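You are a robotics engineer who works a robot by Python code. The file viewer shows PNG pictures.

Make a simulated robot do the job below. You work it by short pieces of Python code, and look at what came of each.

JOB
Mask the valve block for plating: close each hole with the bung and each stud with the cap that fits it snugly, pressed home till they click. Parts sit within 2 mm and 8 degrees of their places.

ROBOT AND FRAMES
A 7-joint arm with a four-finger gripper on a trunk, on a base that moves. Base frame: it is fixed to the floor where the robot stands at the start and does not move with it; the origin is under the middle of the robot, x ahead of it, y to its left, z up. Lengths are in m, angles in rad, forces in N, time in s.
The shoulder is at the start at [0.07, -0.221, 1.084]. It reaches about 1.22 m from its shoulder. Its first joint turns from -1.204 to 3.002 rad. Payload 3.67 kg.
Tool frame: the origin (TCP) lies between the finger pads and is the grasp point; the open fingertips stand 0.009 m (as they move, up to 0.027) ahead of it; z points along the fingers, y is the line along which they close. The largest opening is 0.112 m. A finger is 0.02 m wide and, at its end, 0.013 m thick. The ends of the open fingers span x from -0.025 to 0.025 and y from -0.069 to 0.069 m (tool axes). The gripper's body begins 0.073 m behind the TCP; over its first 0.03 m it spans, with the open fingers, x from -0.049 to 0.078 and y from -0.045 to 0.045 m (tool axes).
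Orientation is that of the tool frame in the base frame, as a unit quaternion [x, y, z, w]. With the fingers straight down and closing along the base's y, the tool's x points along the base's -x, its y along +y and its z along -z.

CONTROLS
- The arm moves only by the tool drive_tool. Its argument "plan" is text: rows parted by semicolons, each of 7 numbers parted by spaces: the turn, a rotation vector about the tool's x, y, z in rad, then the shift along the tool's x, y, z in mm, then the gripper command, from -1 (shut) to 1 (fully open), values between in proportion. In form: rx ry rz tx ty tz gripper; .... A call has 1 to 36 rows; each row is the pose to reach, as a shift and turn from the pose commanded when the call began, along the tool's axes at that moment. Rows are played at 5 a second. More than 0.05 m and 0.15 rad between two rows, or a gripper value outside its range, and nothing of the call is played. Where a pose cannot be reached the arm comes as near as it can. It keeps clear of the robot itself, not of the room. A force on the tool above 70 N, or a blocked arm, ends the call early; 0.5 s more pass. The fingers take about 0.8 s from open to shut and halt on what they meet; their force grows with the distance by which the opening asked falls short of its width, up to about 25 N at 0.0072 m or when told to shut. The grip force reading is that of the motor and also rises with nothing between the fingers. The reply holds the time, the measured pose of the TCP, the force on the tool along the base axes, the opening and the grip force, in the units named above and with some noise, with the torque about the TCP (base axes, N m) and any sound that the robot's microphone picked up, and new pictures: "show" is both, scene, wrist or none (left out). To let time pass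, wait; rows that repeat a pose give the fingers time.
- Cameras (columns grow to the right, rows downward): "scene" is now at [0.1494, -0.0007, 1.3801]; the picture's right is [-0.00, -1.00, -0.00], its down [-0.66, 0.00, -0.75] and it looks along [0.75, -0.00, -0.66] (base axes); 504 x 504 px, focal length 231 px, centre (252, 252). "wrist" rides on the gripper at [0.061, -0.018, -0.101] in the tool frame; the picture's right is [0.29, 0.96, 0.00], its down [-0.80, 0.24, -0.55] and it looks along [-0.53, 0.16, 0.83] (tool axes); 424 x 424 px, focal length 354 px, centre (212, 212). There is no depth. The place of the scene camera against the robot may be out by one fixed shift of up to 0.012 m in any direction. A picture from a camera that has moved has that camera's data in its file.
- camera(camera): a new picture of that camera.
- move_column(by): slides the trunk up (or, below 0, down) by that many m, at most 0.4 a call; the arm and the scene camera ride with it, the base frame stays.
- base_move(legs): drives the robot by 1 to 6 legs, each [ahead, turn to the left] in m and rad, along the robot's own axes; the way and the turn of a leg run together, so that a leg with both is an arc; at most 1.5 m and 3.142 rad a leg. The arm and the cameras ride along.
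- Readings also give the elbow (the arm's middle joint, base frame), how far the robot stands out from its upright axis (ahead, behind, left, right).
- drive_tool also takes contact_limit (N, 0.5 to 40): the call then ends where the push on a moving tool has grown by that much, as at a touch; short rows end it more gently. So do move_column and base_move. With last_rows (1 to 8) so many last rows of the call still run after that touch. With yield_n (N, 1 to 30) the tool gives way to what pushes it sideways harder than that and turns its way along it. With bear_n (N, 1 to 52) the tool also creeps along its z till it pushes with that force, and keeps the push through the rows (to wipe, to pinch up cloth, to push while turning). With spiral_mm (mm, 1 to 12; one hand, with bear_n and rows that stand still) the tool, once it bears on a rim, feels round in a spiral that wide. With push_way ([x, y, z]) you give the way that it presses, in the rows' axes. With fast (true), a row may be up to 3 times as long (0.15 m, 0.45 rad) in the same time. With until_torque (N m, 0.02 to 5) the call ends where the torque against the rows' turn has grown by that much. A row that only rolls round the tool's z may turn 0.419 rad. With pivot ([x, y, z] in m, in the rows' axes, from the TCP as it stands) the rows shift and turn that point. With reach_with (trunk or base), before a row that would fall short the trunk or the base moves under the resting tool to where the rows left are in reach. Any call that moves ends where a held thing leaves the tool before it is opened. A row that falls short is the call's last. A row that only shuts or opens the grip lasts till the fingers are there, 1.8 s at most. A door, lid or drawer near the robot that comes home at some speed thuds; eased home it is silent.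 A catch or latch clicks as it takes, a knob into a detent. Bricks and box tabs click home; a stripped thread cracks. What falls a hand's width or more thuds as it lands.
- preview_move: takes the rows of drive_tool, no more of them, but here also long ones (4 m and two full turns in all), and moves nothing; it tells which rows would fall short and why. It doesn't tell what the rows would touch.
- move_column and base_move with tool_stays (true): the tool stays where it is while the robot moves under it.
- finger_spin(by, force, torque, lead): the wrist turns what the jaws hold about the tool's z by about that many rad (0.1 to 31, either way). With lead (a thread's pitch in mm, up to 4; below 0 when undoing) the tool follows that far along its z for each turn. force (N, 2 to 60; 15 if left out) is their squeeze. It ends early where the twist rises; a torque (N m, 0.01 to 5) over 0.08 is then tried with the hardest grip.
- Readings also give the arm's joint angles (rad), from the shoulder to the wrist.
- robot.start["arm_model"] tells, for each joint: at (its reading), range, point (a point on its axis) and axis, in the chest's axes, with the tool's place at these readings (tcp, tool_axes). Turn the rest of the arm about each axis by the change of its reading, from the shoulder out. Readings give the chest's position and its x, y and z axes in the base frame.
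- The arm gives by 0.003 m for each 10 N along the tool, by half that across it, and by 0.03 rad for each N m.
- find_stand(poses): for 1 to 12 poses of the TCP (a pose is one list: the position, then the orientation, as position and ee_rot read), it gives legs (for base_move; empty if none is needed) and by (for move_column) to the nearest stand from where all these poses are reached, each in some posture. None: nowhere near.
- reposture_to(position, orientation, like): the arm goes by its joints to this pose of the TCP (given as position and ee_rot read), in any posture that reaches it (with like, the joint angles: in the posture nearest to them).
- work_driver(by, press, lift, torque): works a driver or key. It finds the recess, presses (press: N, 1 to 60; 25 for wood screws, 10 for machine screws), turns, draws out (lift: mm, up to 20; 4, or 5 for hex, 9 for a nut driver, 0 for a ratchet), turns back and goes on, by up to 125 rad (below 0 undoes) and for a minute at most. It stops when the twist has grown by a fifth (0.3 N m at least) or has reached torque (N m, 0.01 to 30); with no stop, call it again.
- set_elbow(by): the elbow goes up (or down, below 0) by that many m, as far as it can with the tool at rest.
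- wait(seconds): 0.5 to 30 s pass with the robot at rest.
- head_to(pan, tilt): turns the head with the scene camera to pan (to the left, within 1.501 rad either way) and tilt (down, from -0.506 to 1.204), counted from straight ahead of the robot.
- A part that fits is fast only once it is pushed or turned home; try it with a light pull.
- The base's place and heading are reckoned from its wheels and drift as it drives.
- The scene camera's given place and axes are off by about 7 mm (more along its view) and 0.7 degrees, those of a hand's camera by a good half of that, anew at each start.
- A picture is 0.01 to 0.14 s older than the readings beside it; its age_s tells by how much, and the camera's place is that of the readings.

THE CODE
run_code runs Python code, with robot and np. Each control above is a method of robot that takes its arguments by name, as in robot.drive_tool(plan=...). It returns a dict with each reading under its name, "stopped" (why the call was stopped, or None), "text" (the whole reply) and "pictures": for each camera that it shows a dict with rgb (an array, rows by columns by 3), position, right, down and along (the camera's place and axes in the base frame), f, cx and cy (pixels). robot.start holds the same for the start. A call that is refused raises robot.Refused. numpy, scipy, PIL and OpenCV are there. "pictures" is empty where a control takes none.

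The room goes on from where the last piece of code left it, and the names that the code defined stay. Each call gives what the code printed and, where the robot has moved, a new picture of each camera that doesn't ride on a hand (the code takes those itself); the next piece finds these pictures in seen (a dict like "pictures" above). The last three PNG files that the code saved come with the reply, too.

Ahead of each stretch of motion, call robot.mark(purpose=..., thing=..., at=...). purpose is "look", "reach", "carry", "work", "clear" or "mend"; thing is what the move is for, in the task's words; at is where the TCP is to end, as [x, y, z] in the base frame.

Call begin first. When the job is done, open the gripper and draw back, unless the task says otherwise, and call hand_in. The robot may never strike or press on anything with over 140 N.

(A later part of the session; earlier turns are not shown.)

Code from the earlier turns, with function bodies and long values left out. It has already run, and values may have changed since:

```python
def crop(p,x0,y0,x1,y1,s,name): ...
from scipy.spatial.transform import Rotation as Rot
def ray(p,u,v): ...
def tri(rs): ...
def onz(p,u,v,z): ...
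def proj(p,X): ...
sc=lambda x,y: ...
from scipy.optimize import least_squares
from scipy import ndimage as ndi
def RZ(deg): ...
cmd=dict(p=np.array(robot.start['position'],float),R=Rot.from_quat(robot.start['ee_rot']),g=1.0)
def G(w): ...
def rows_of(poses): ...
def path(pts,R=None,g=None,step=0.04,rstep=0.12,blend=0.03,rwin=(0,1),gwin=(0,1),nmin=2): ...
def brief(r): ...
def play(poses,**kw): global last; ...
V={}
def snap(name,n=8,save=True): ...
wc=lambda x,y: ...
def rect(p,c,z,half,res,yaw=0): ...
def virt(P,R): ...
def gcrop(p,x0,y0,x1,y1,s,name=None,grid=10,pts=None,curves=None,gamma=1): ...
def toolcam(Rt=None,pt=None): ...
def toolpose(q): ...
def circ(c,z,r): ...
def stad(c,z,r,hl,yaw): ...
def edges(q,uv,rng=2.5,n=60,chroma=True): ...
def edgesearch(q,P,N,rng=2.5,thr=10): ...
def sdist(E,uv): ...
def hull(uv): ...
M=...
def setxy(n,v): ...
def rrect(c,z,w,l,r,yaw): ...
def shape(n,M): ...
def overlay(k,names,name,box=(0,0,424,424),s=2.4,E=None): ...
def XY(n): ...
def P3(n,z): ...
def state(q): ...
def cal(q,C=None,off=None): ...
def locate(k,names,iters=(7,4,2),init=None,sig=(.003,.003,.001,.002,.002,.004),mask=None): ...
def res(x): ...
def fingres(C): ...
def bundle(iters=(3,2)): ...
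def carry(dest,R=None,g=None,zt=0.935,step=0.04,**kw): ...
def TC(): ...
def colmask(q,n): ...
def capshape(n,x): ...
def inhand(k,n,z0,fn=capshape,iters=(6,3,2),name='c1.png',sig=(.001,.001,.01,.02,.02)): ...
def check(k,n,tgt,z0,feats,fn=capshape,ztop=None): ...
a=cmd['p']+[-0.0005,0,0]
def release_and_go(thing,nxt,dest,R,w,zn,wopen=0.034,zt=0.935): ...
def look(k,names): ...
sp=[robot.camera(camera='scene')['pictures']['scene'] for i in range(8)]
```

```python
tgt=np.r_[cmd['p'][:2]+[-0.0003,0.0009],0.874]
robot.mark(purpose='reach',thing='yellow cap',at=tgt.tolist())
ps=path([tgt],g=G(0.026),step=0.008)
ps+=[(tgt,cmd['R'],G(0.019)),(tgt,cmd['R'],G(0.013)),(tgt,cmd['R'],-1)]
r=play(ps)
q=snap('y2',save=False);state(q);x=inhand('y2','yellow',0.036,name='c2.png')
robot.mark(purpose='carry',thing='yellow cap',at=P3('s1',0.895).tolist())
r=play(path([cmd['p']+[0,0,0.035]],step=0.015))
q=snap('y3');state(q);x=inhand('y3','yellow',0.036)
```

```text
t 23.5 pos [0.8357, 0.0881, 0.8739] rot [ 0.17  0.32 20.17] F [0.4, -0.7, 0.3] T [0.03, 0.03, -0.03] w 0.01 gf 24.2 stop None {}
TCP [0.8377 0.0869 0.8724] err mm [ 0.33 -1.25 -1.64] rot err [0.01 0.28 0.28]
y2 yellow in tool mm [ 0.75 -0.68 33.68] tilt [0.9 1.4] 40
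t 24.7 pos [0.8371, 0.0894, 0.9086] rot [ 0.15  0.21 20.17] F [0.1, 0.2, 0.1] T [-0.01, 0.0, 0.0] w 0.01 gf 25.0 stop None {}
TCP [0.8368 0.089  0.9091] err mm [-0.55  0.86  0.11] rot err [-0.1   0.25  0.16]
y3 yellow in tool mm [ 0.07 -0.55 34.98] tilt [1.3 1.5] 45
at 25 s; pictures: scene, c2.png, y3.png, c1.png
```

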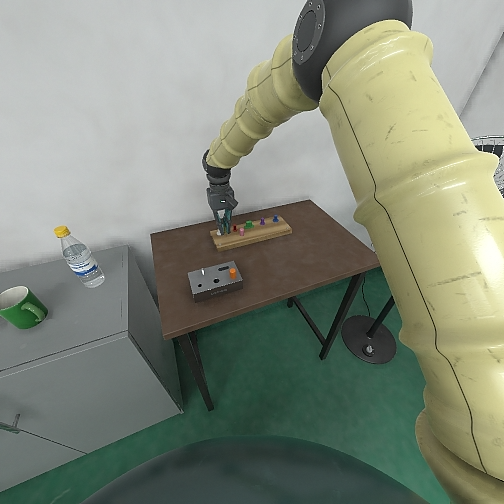

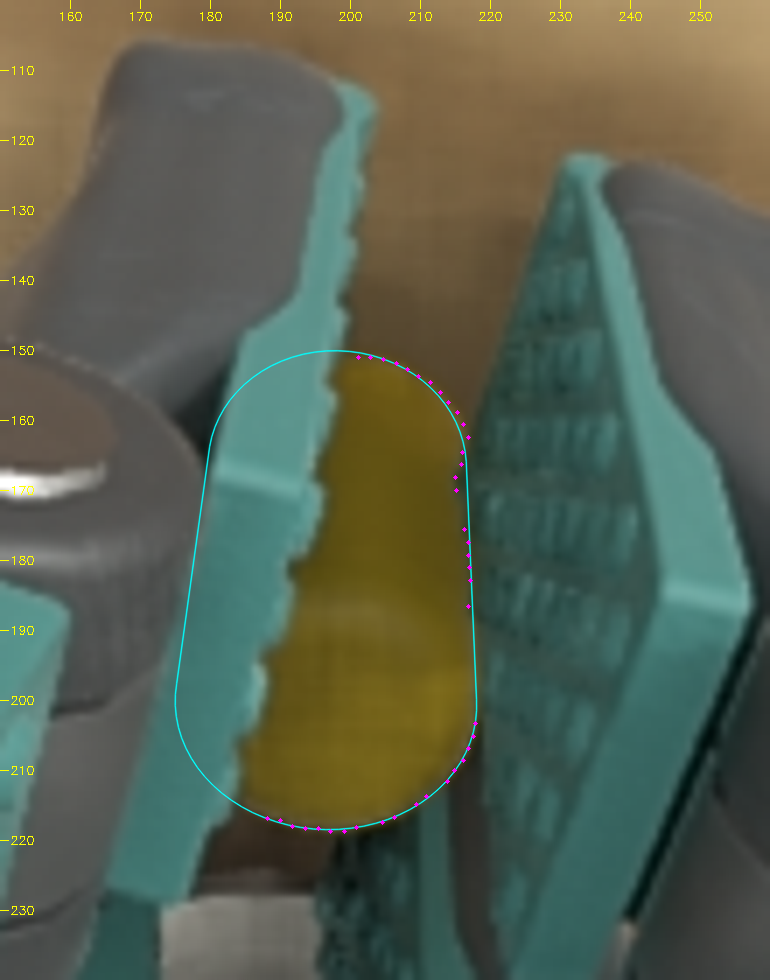

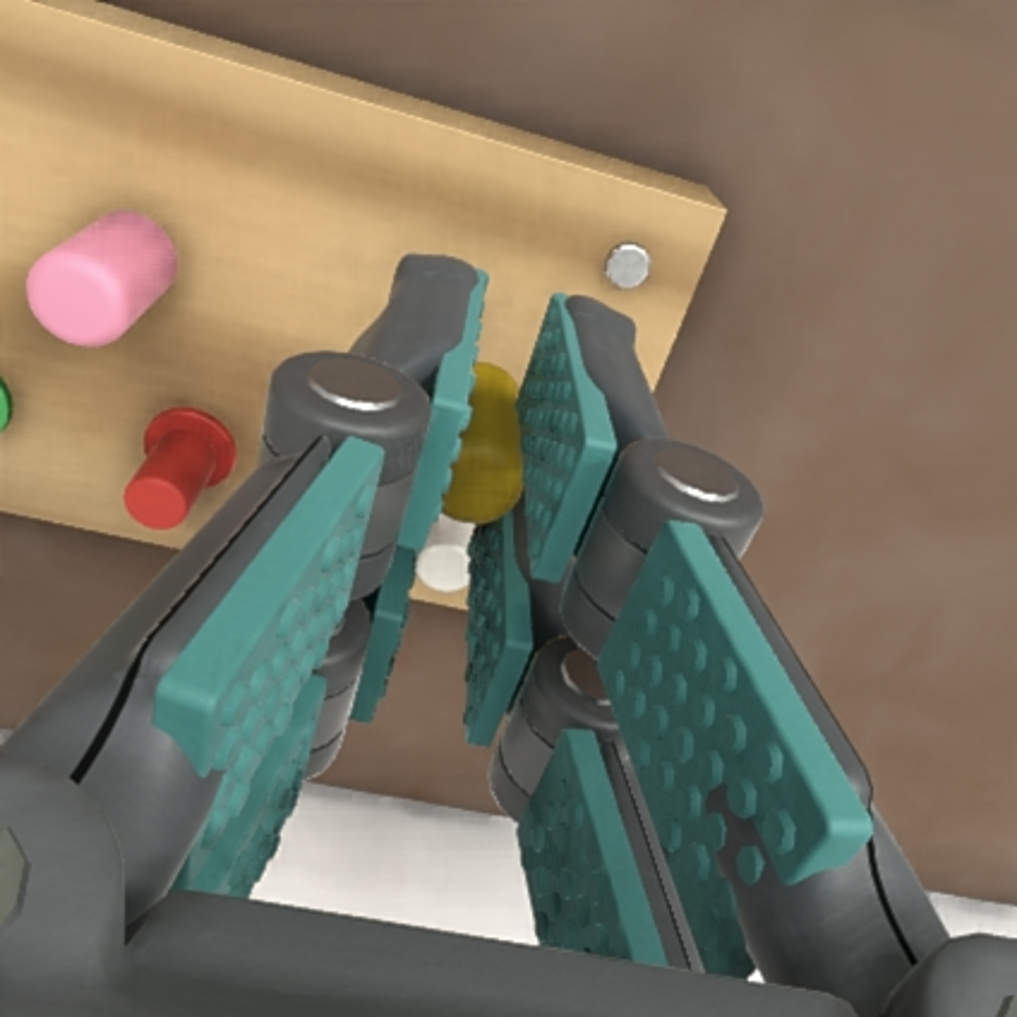

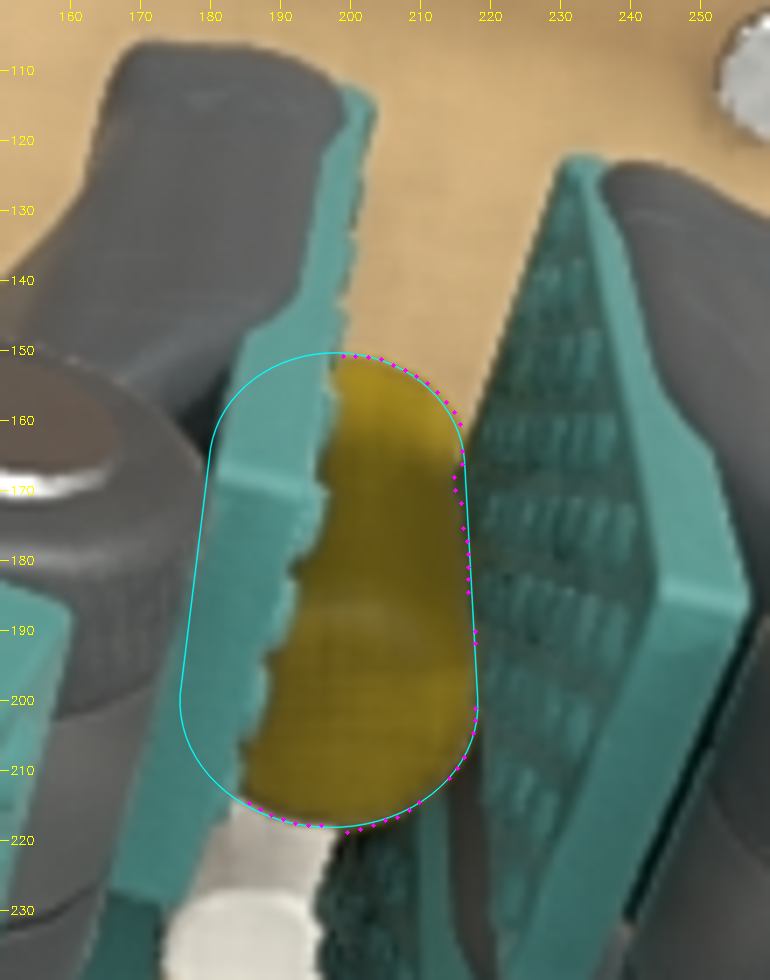

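```python
r=carry(P3('s1',0.926)+[0.0005,-0.0008,0],zt=0.938)
c,x,d=check('y4','yellow','s1',0.035,['h1','h2','block'])
```

```text
t 26.7 pos [0.6447, 0.1395, 0.9272] rot [ 0.13  0.09 20.17] F [0.4, 0.9, 0.8] T [-0.03, -0.01, -0.01] w 0.01 gf 25.3 stop None {}
TCP [0.6438 0.1392 0.9271] err mm [ 0.44 -1.1   1.08] rot err [-0.01  0.13  0.3 ]
y4 offset mm [-0.41  0.39 -1.76] deg [ 0.03  0.02 -0.15] true TCP [0.6434 0.1396 0.9253] {'h1': 60, 'h2': 45, 'block': 46}
y4 yellow in tool mm [ 0.43 -0.22 34.38] tilt [0.3 1.2] 30
part ref - target top, mm [ 0.1  -1.84 12.83]
at 27 s; pictures: scene, o1.png, c1.png
```

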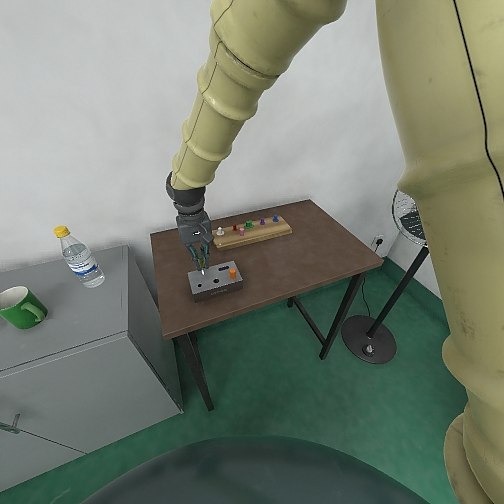

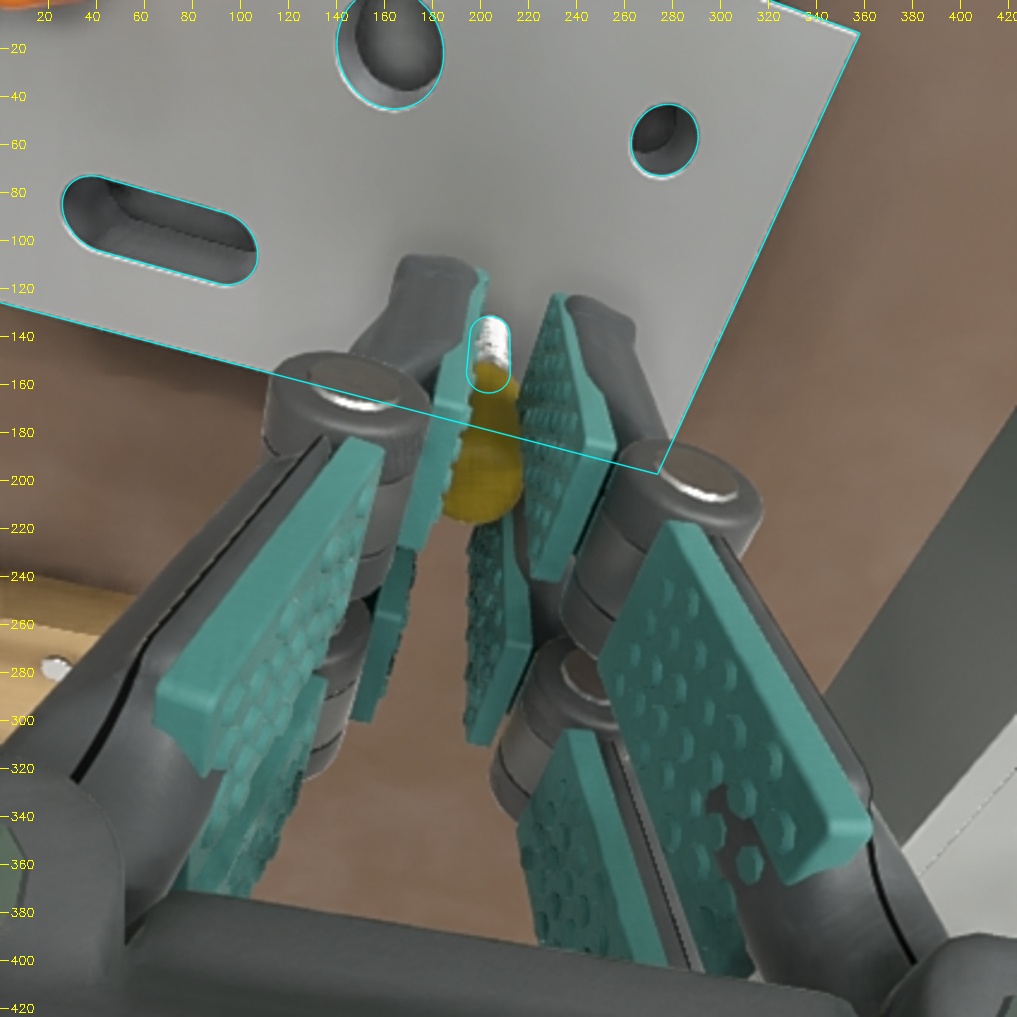

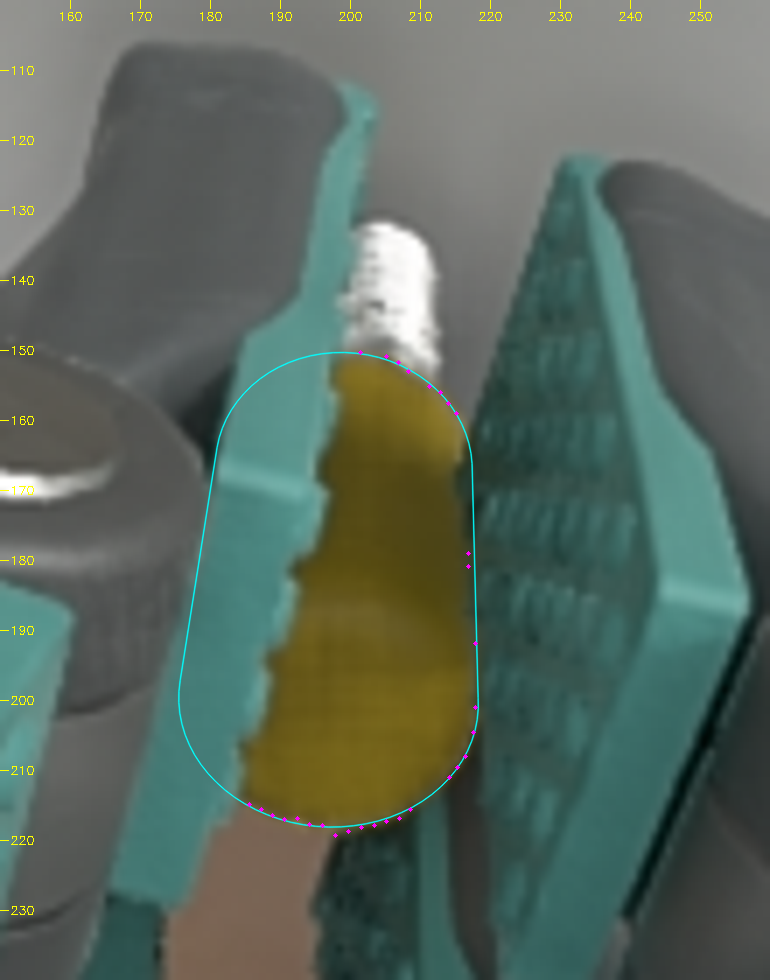

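```python
r=play(path([cmd['p']+[-0.0005,0.0016,-0.0105]],step=0.006))
c,x,d=check('y5','yellow','s1',0.035,['h1','h2','slot','block'])
print((c['P']+c['Rt'].apply([0,0,0.0345])-P3('s1',M['zb']+M['hs']))*1000)
```

```text
t 27.6 pos [0.6414, 0.1418, 0.9174] rot [ 0.13  0.09 20.17] F [-0.2, 1.0, -0.2] T [-0.02, 0.01, 0.01] w 0.01 gf 24.7 stop None {}
TCP [0.6436 0.1421 0.9159] err mm [0.68 0.14 0.4 ] rot err [-0.07  0.18  0.13]
y5 offset mm [-1.09  0.24  0.03] deg [ 0.   -0.01  0.1 ] true TCP [0.6425 0.1423 0.9159] {'h1': 60, 'h2': 44, 'slot': 60, 'block': 46}
y5 yellow in tool mm [-0.09  0.05 35.06] tilt [-0.   0.9] 30
part ref - target top, mm [-0.44  1.22  2.77]
[-0.5099  1.136   3.3261]
at 28 s; pictures: scene, o1.png, c1.png
```

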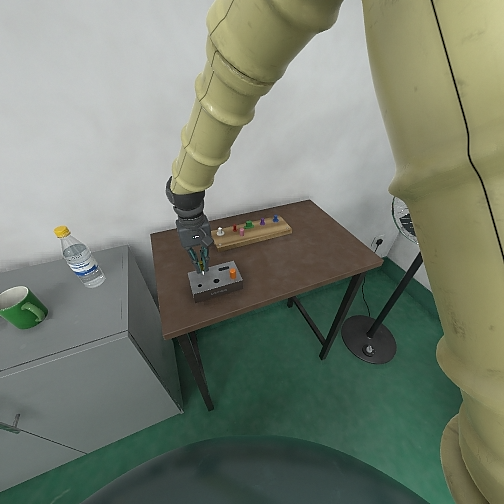

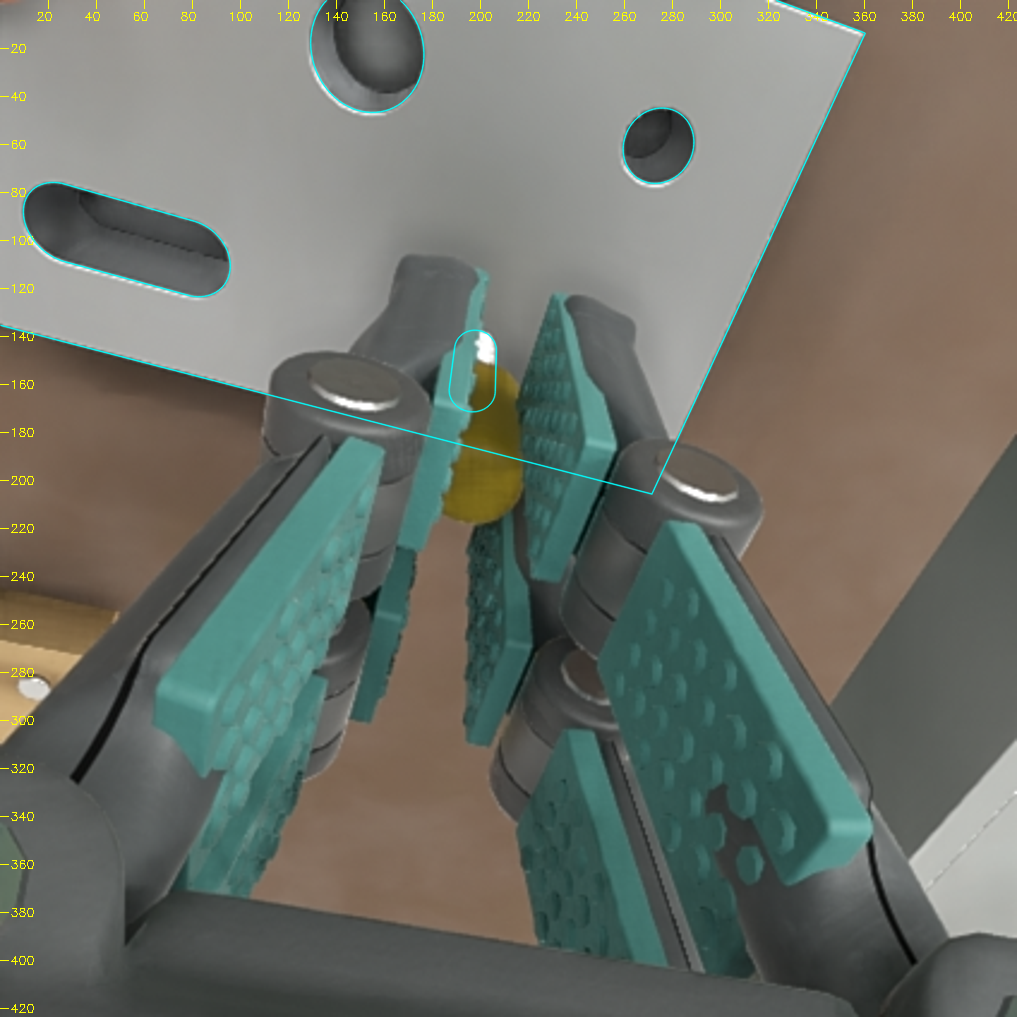

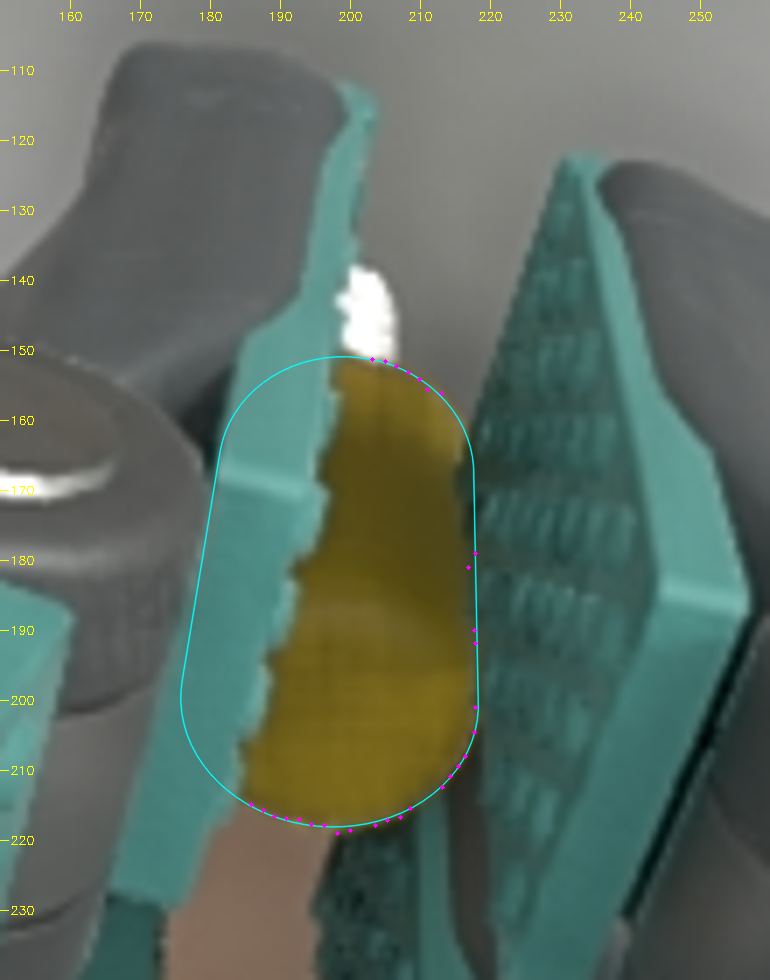

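```python
robot.mark(purpose='work',thing='yellow cap',at=P3('s1',0.895).tolist())
a=cmd['p']+[0.0001,-0.001,0]
ps=[(np.r_[a[:2],z],cmd['R'],-1) for z in [0.9142,0.9125,0.9105,0.908,0.904,0.900,0.896,0.893,0.890,0.888]]
r=play(ps,contact_limit=24)
c,x,d=check('y6','yellow','s1',0.035,['h1','h2','slot','block'])
```

```text
t 29.9 pos [0.6422, 0.1408, 0.8963] rot [ 0.09 -0.13 20.15] F [-2.2, -1.1, 20.5] T [-0.04, 0.02, 0.0] w 0.01 gf 25.0 stop None {'heard': 'snap'}
TCP [0.6427 0.1404 0.8951] err mm [-0.26 -0.54  7.11] rot err [ 0.11 -0.15  0.13]
y6 offset mm [-0.44  0.28 -0.18] deg [0.01 0.03 0.03] true TCP [0.6423 0.1407 0.8949] {'h1': 60, 'h2': 51, 'slot': 47, 'block': 44}
y6 yellow in tool mm [-0.14  0.04 35.04] tilt [0.1 0.5] 26
part ref - target top, mm [ -0.4   -0.29 -18.21]
at 30 s; pictures: scene, o1.png, c1.png
```

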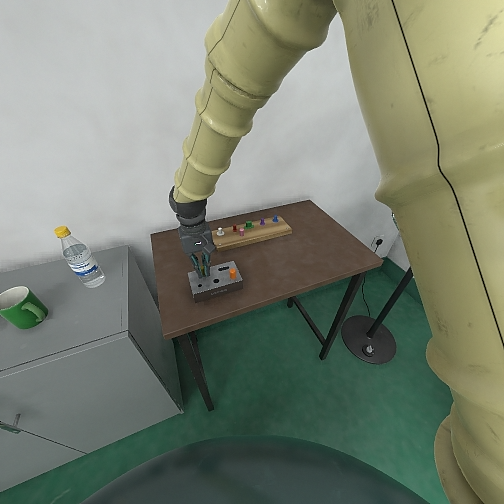

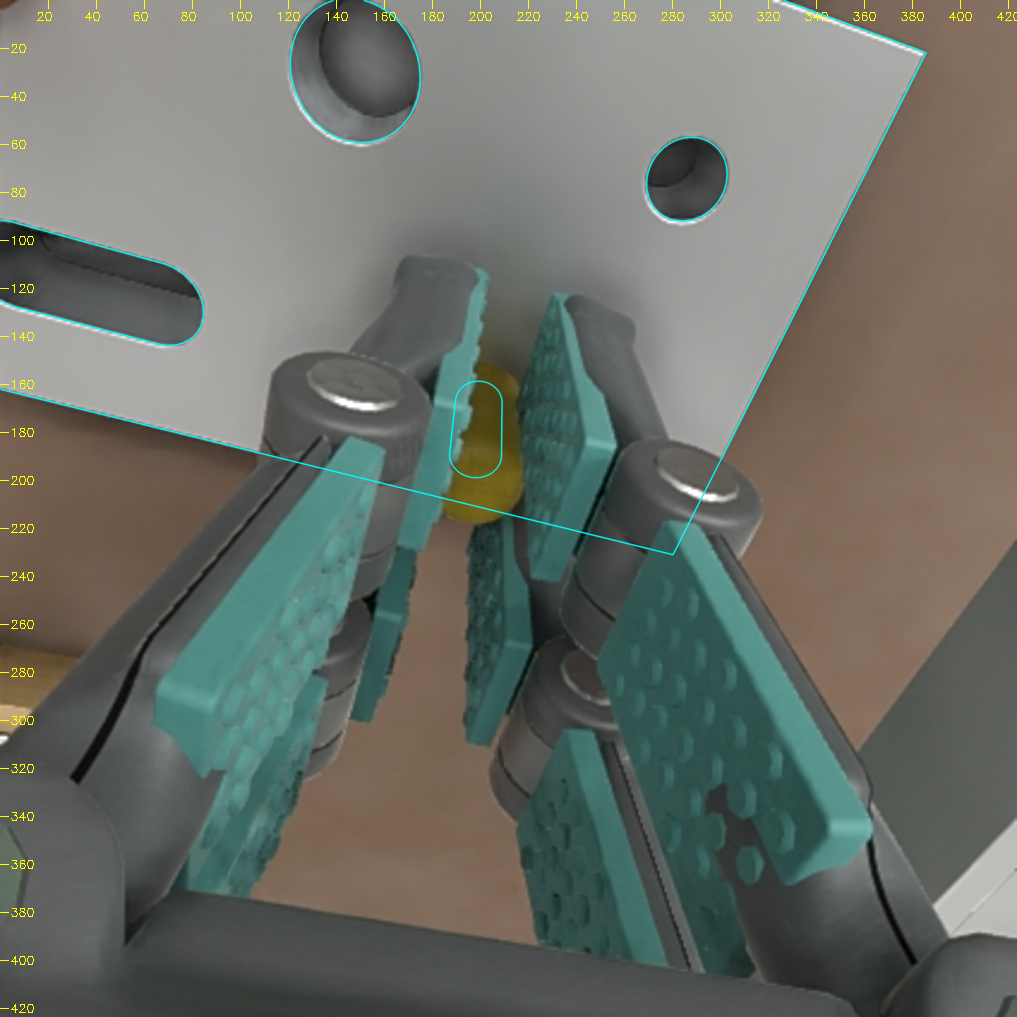

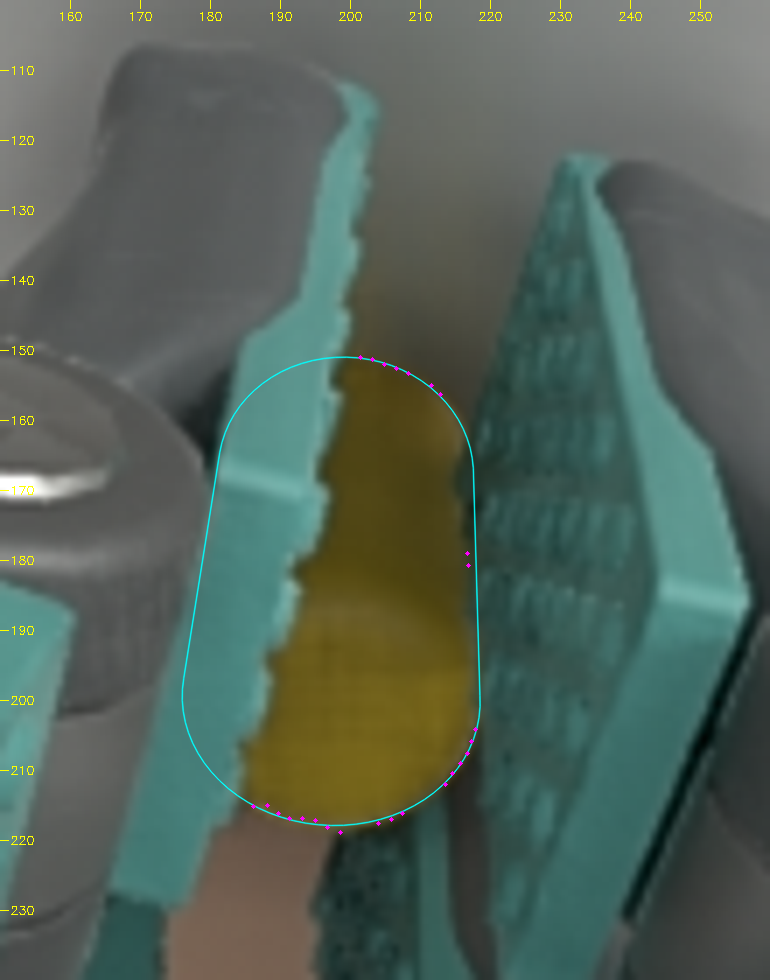

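```python
a=cmd['p']+[-0.0005,0.0002,0]
r=play([(np.r_[a[:2],z],cmd['R'],-1) for z in [0.893,0.8965,0.898]])
q=snap('y7',save=False);state(q);c=locate('y7',['h1','h2','slot','block'],iters=(4,2));x=inhand('y7','yellow',0.035)
def tcp_for(n,yaw,z,xo=0.015): return P3(n,z)-RZ(yaw).apply([xo,0,0])
seq=[(tcp_for('blue',10,0.9),10),(tcp_for('blue',10,0.871),10),(tcp_for('h2',0,0.93),0),(tcp_for('h2',0,0.885),0),(tcp_for('red',30,0.93),30),(tcp_for('red',30,0.871),30),(tcp_for('h1',62,0.93),62),(tcp_for('h1',62,0.885),62),(tcp_for('green',110,0.93),110),(tcp_for('green',110,0.871),110),(tcp_for('slot',110,0.93),110),(tcp_for('slot',110,0.885),110)]
print(robot.preview_move(plan=rows_of([(p_,RZ(y),-1) for p_,y in seq]))['text'])
```

```text
t 30.7 pos [0.6422, 0.1409, 0.8964] rot [ 0.09 -0.13 20.15] F [-0.4, -3.4, -6.2] T [0.13, -0.1, -0.04] w 0.01 gf 25.0 stop None {}
TCP [0.6427 0.1404 0.8951] err mm [ 0.2  -0.76 -2.91] rot err [ 0.05 -0.06  0.12]
y7 offset mm [-0.37  0.37 -0.12] deg [-0.    0.    0.07] true TCP [0.6423 0.1407 0.895 ] {'h1': 60, 'h2': 51, 'slot': 47, 'block': 47}
y7 yellow in tool mm [-0.38  0.15 35.64] tilt [0.2 0.5] 26
every row is in reach
at 31 s; pictures: scene, c1.png
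```

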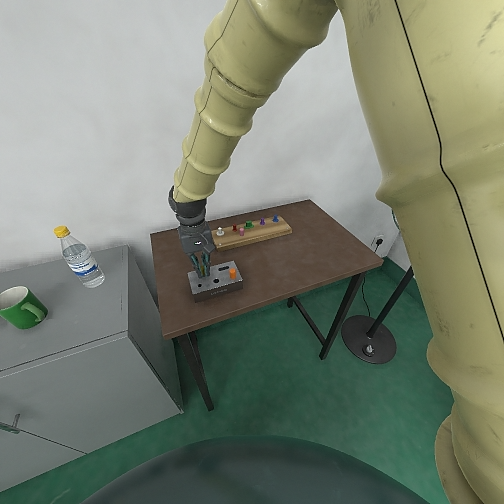

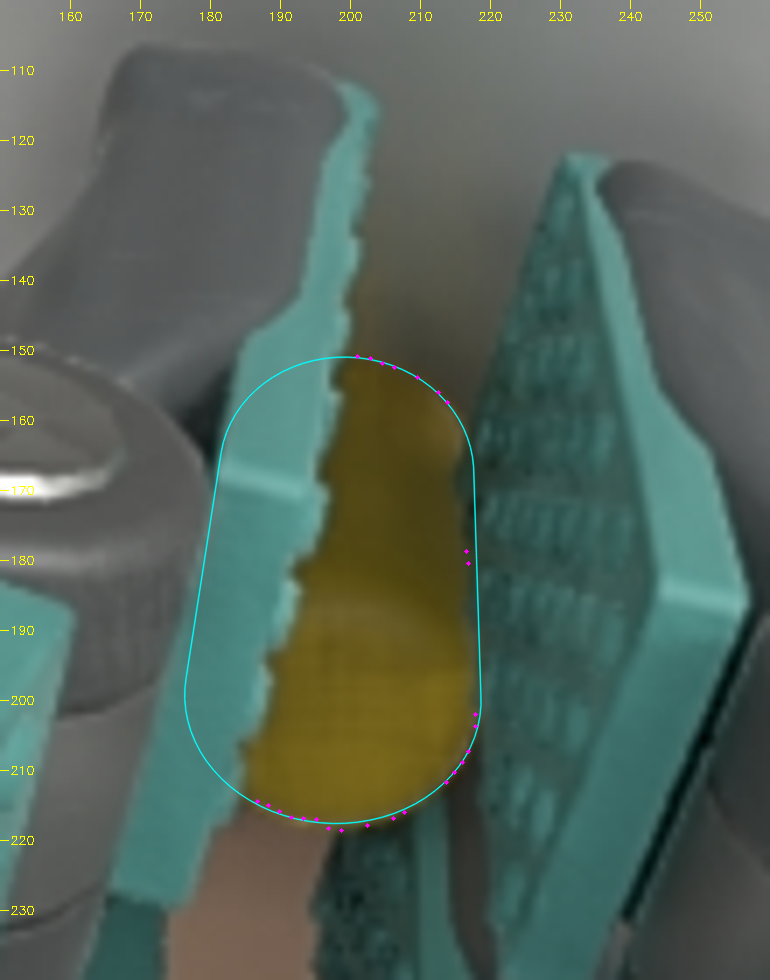

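```python
r=release_and_go('yellow cap','blue bung',tcp_for('blue',5,0.898),RZ(5),0.030,0.896,wopen=0.030)
def look(k,names,xo=0.015):
    q=snap(k,save=False);state(q)
    c=locate(k,names,iters=(6,3,2),mask=~ndi.binary_dilation(colmask(q,'teal'),iterations=3))
    overlay(k,names,'o1.png');d=XY(names[0])-(c['P']+c['Rt'].apply([xo,0,0.02]))[:2];print('part - grasp point mm',(d*1000).round(2));return c,d
c,d=look('u1',['blue','purple'])
```

```text
t 31.7 pos [0.6412, 0.1429, 0.8979] rot [ 0.09 -0.13 20.28] F [0.8, -0.9, -0.5] T [-0.01, 0.01, 0.01] w 0.0303 gf 0.0 stop None {}
t 35.6 pos [0.9781, -0.1125, 0.8987] rot [-0.23  0.01  5.04] F [0.1, -0.7, 0.6] T [0.01, 0.02, 0.02] w 0.0303 gf 0.1 stop None {}
TCP [ 0.9776 -0.1124  0.8992] err mm [-0.36  1.7   1.23] rot err [-0.27 -0.04  0.09]
u1 offset mm [ 0.47 -0.79 -1.  ] deg [ 0.01  0.01 -0.01] true TCP [ 0.9781 -0.1132  0.8982] {'blue': 60, 'purple': 56}
part - grasp point mm [-0.13 -0.8 ]
at 36 s; pictures: scene, o1.png
```

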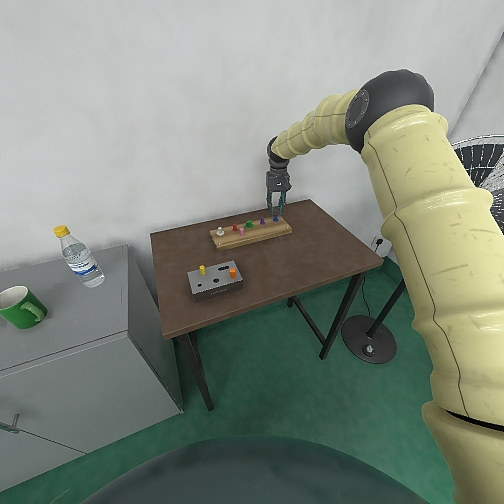

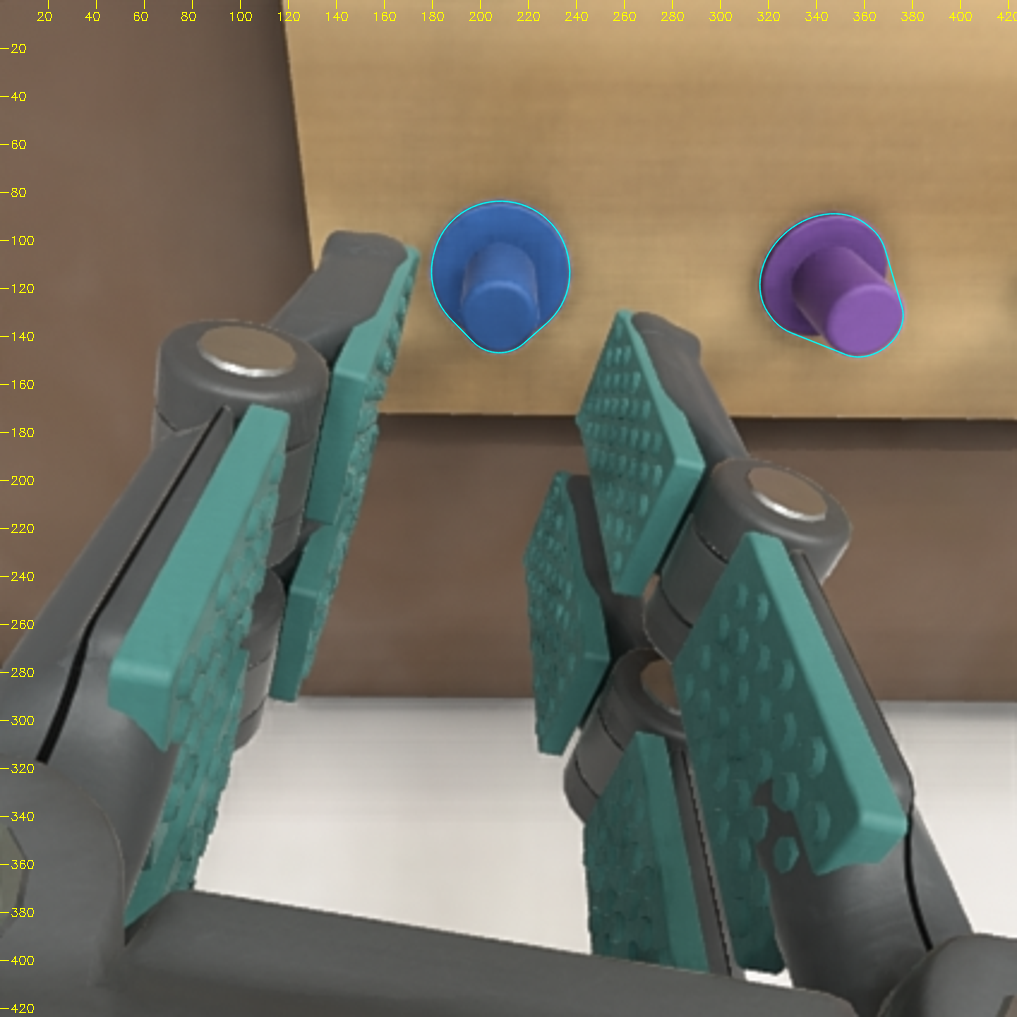

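```python
def bungshape(n,x):
    r=M['r_'+n];hf=M['hf'];hb=M['hb']
    if n=='green': S=np.vstack([stad((0,0),-.0003,r,M['l_green'],np.pi/2),stad((0,0),-hf,r,M['l_green'],np.pi/2),rrect((0,0),-hb+.0003,M['gw'],M['gl'],.004,np.pi/2)])
    else: S=np.vstack([circ((0,0),-.0003,r),circ((0,0),-hf,r),circ((0,0),-hb+.0006,M['rh']),circ((0,0),-hb,M['rh']-.0006)])
    return Rot.from_rotvec([x[3],x[4],0]).apply(S)+x[:3]+[0.015,0,0]
tgt=np.r_[cmd['p'][:2]+[0.0003,-0.0005],0.8718]
robot.mark(purpose='reach',thing='blue bung',at=tgt.tolist())
ps=path([tgt],g=G(0.024),step=0.008)
ps+=[(tgt,cmd['R'],G(0.016)),(tgt,cmd['R'],-1)]
r=play(ps)
q=snap('u2');state(q);x=inhand('u2','blue',0.0335,bungshape)
```

```text
t 37.7 pos [0.9789, -0.114, 0.874] rot [-0.11  0.12  5.04] F [1.2, 0.3, 0.2] T [0.02, 0.01, -0.02] w 0.0132 gf 24.9 stop None {}
TCP [ 0.978  -0.1138  0.8729] err mm [-0.28  0.8   1.12] rot err [-0.2   0.09  0.07]
u2 blue in tool mm [ 1.14  0.29 35.17] tilt [-0.1 -0. ] 46
at 38 s; pictures: scene, u2.png, c1.png
```

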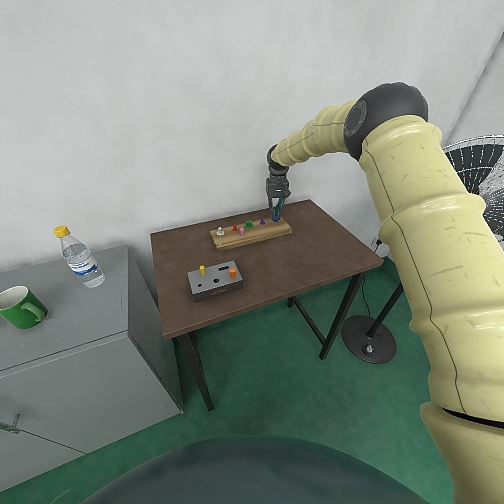

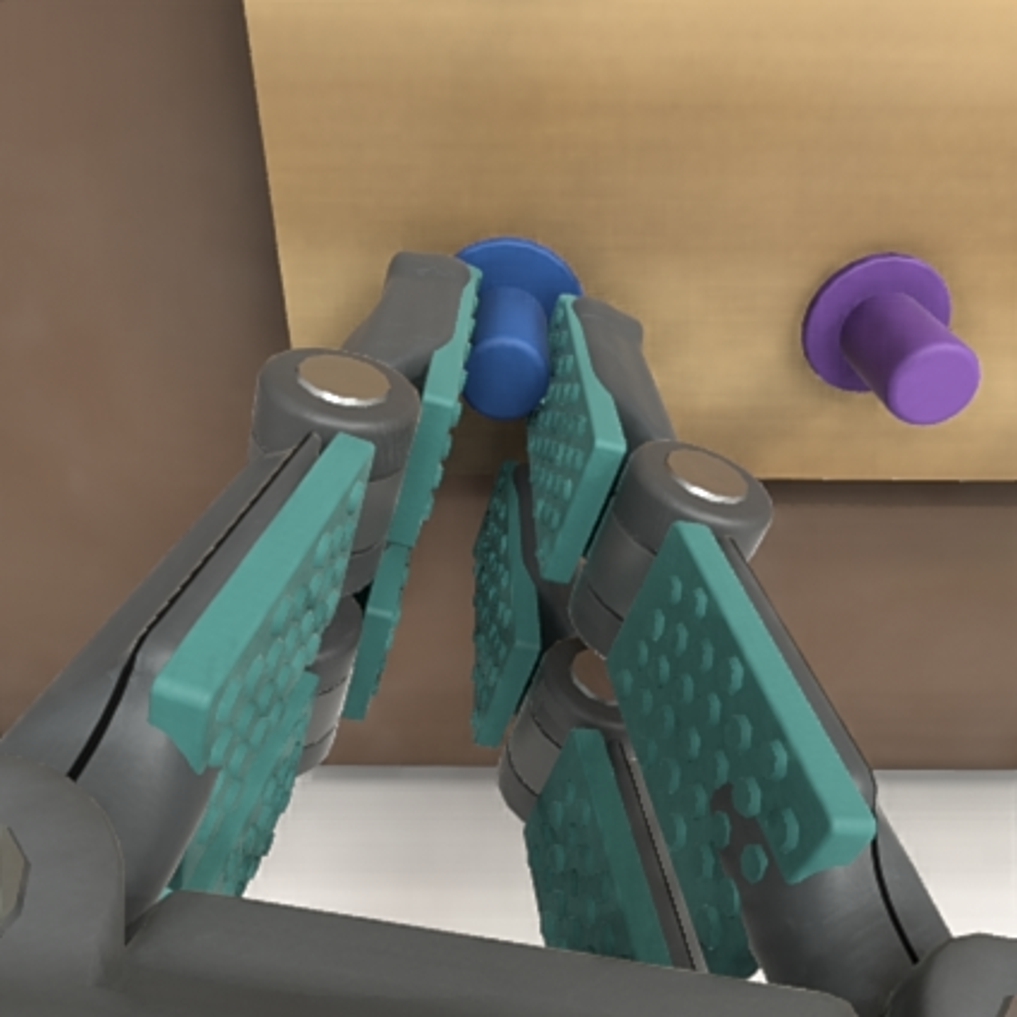

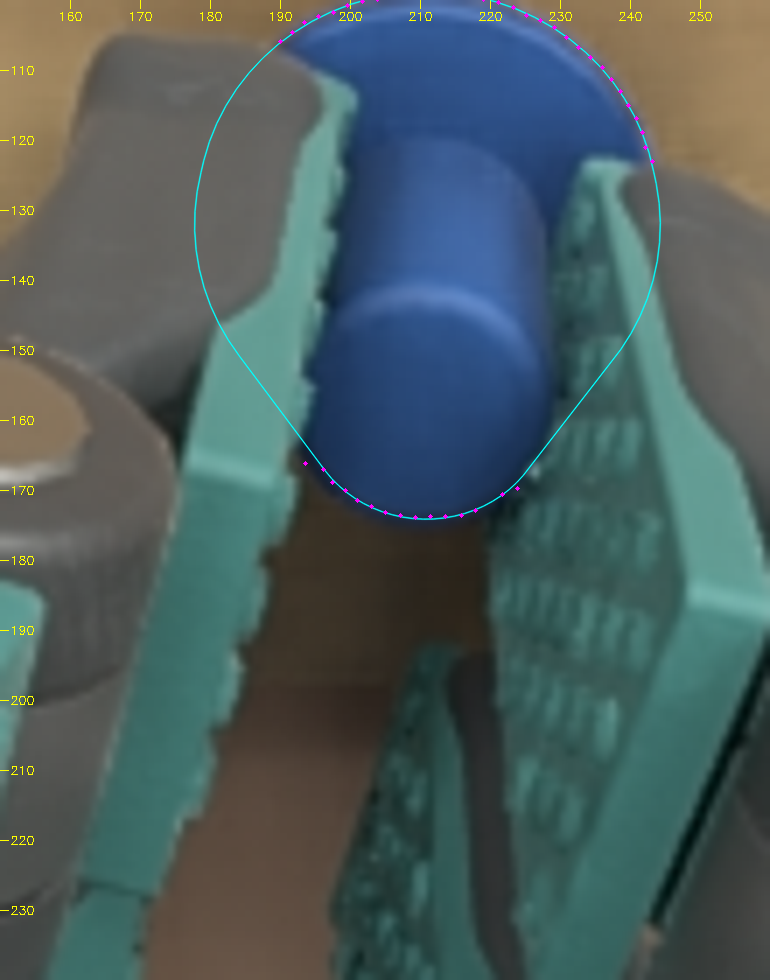

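```python
def inhand(k,n,z0,fn=capshape,iters=(6,3,2),name='c1.png',sig=(.001,.001,.01,.02,.02),x0=None):
    q=V[k];x0=np.array([0,0,z0,0,0.]) if x0 is None else x0;x=x0.copy();tc=TC();bad=ndi.binary_dilation(ndi.binary_opening(colmask(q,'teal'),iterations=1),iterations=2);good=ndi.binary_dilation(colmask(q,n),iterations=3)&~ndi.binary_erosion(colmask(q,n),iterations=3)
    for rng in iters:
        E=edges(q,proj(tc,fn(n,x)),rng,n=120);i,j=E[:,1].astype(int),E[:,0].astype(int);E=E[~bad[i,j]&good[i,j]]
        def f(x):
            e=sdist(E,proj(tc,fn(n,x)))/(0.25*rng);return np.r_[np.sign(e)*np.sqrt(np.log1p(e*e)),(x-x0)/sig]
        x=least_squares(f,x,x_scale=[.001]*3+[.03]*2).x
    print(k,n,'in tool mm',(x[:3]*1000).round(2),'tilt',np.degrees(x[3:]).round(1),len(E))
    gcrop(q,150,60,270,200,6,name,curves=[hull(proj(tc,fn(n,x)))],pts=E);return x
robot.mark(purpose='carry',thing='blue bung',at=tcp_for('h2',0,0.894).tolist())
r=play(path([cmd['p']+[0,0,0.035]],step=0.010))
q=snap('u3');state(q);x=inhand('u3','blue',0.035,bungshape)
```

```text
t 39.1 pos [0.9784, -0.1134, 0.9073] rot [-0.11  0.12  5.04] F [0.6, -0.4, -0.4] T [-0.03, -0.01, -0.01] w 0.0132 gf 24.5 stop None {}
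TCP [ 0.9787 -0.114   0.9075] err mm [0.41 0.59 0.7 ] rot err [-0.16  0.04  0.08]
u3 blue in tool mm [ 1.52  0.04 34.32] tilt [-0.7  1. ] 53
at 39 s; pictures: scene, u3.png, c1.png
```

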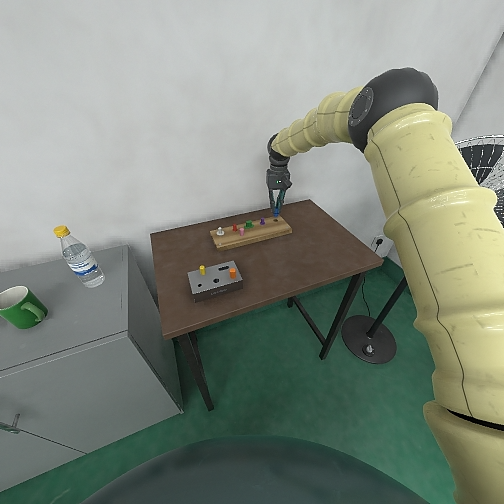

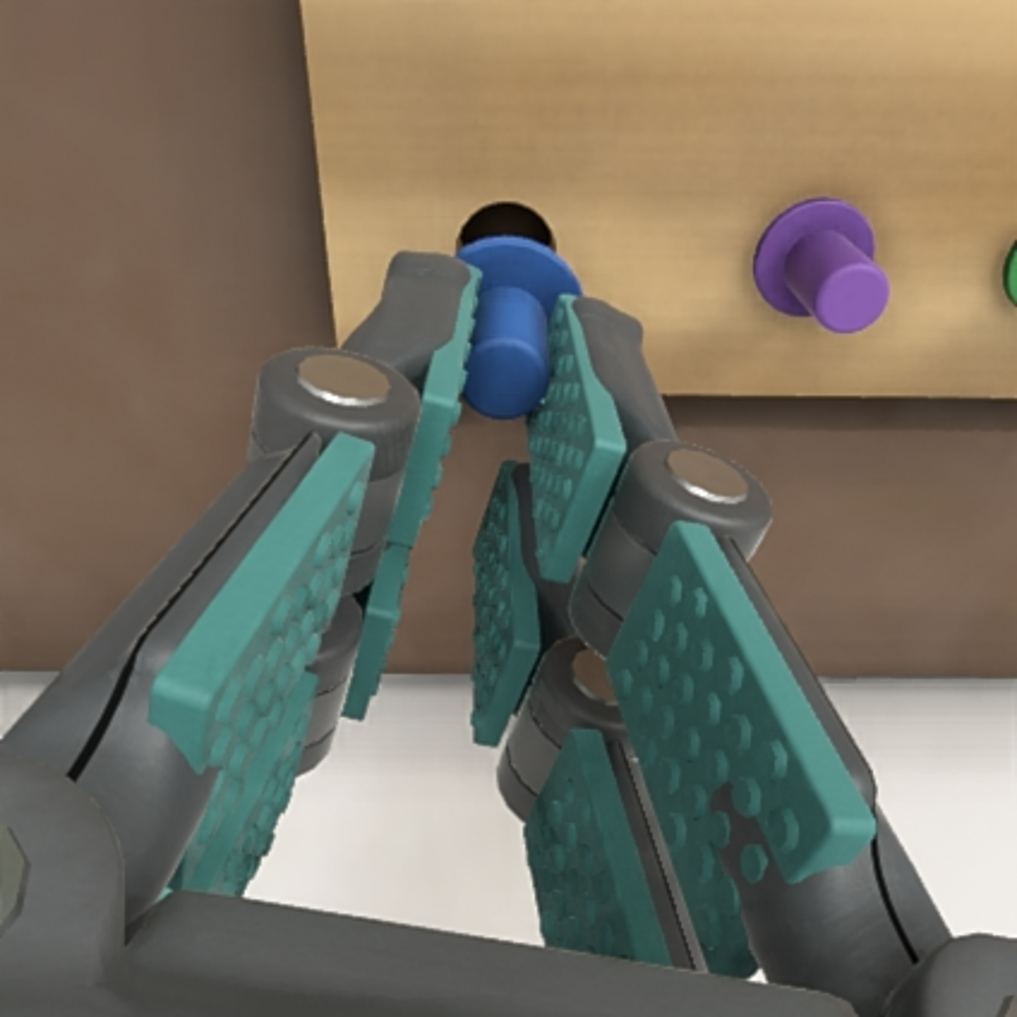

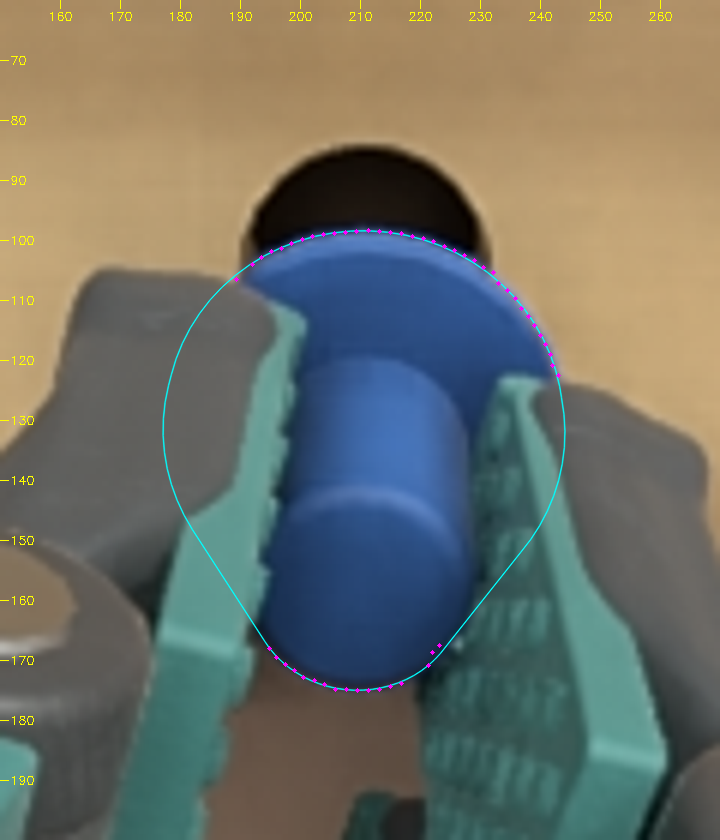

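```python
def check(k,n,tgt,z0,feats,fn=bungshape,xo=0.015,x0=None):
    q=snap(k,save=False);state(q)
    mask=~ndi.binary_dilation(np.any([ndi.binary_opening(colmask(q,m)) for m in ['teal','orange','yellow','blue','red','green']],0),iterations=3)
    c=locate(k,feats,iters=(5,3,2),mask=mask)
    overlay(k,['h1','h2','s1','s2','slot','block'],'o1.png')
    x=inhand(k,n,z0,fn,sig=(.001,.001,.001,.01,.02),x0=x0)
    d=c['P']+c['Rt'].apply(x[:3]+[xo,0,0])-P3(tgt,M['zb']);print('flange - hole, mm',(d*1000).round(2));return c,x,d
r=carry(tcp_for('h2',0,0.9185,0.0163)+[-0.0002,-0.0003,0],RZ(0),zt=0.955,rwin=(0.1,0.85))
c,x,d=check('u4','blue','h2',0.0348,['h1','h2','slot','block'])
sp=[robot.camera(camera='scene')['pictures']['scene'] for i in range(8)]
gcrop(np.mean([s['rgb'] for s in sp],0).astype(np.uint8),180,200,310,310,8,'a.png');
```

```text
t 42.8 pos [0.6258, 0.0986, 0.9197] rot [-0.11 -0.11  0.23] F [0.4, 0.5, 0.4] T [-0.01, 0.02, 0.03] w 0.0132 gf 24.1 stop None {}
TCP [0.626  0.0967 0.9182] err mm [-1.6  -0.49 -0.32] rot err [-0.1  -0.01  0.13]
u4 offset mm [-0.41  1.11  0.07] deg [0.04 0.02 0.08] true TCP [0.6256 0.0978 0.9182] {'h1': 60, 'h2': 1, 'slot': 6, 'block': 124}
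u4 blue in tool mm [ 1.38  0.06 34.74] tilt [-0.4  1.1] 55
flange - hole, mm [-2.29  0.29 24.76]
at 43 s; pictures: scene, o1.png, c1.png, a.png
```

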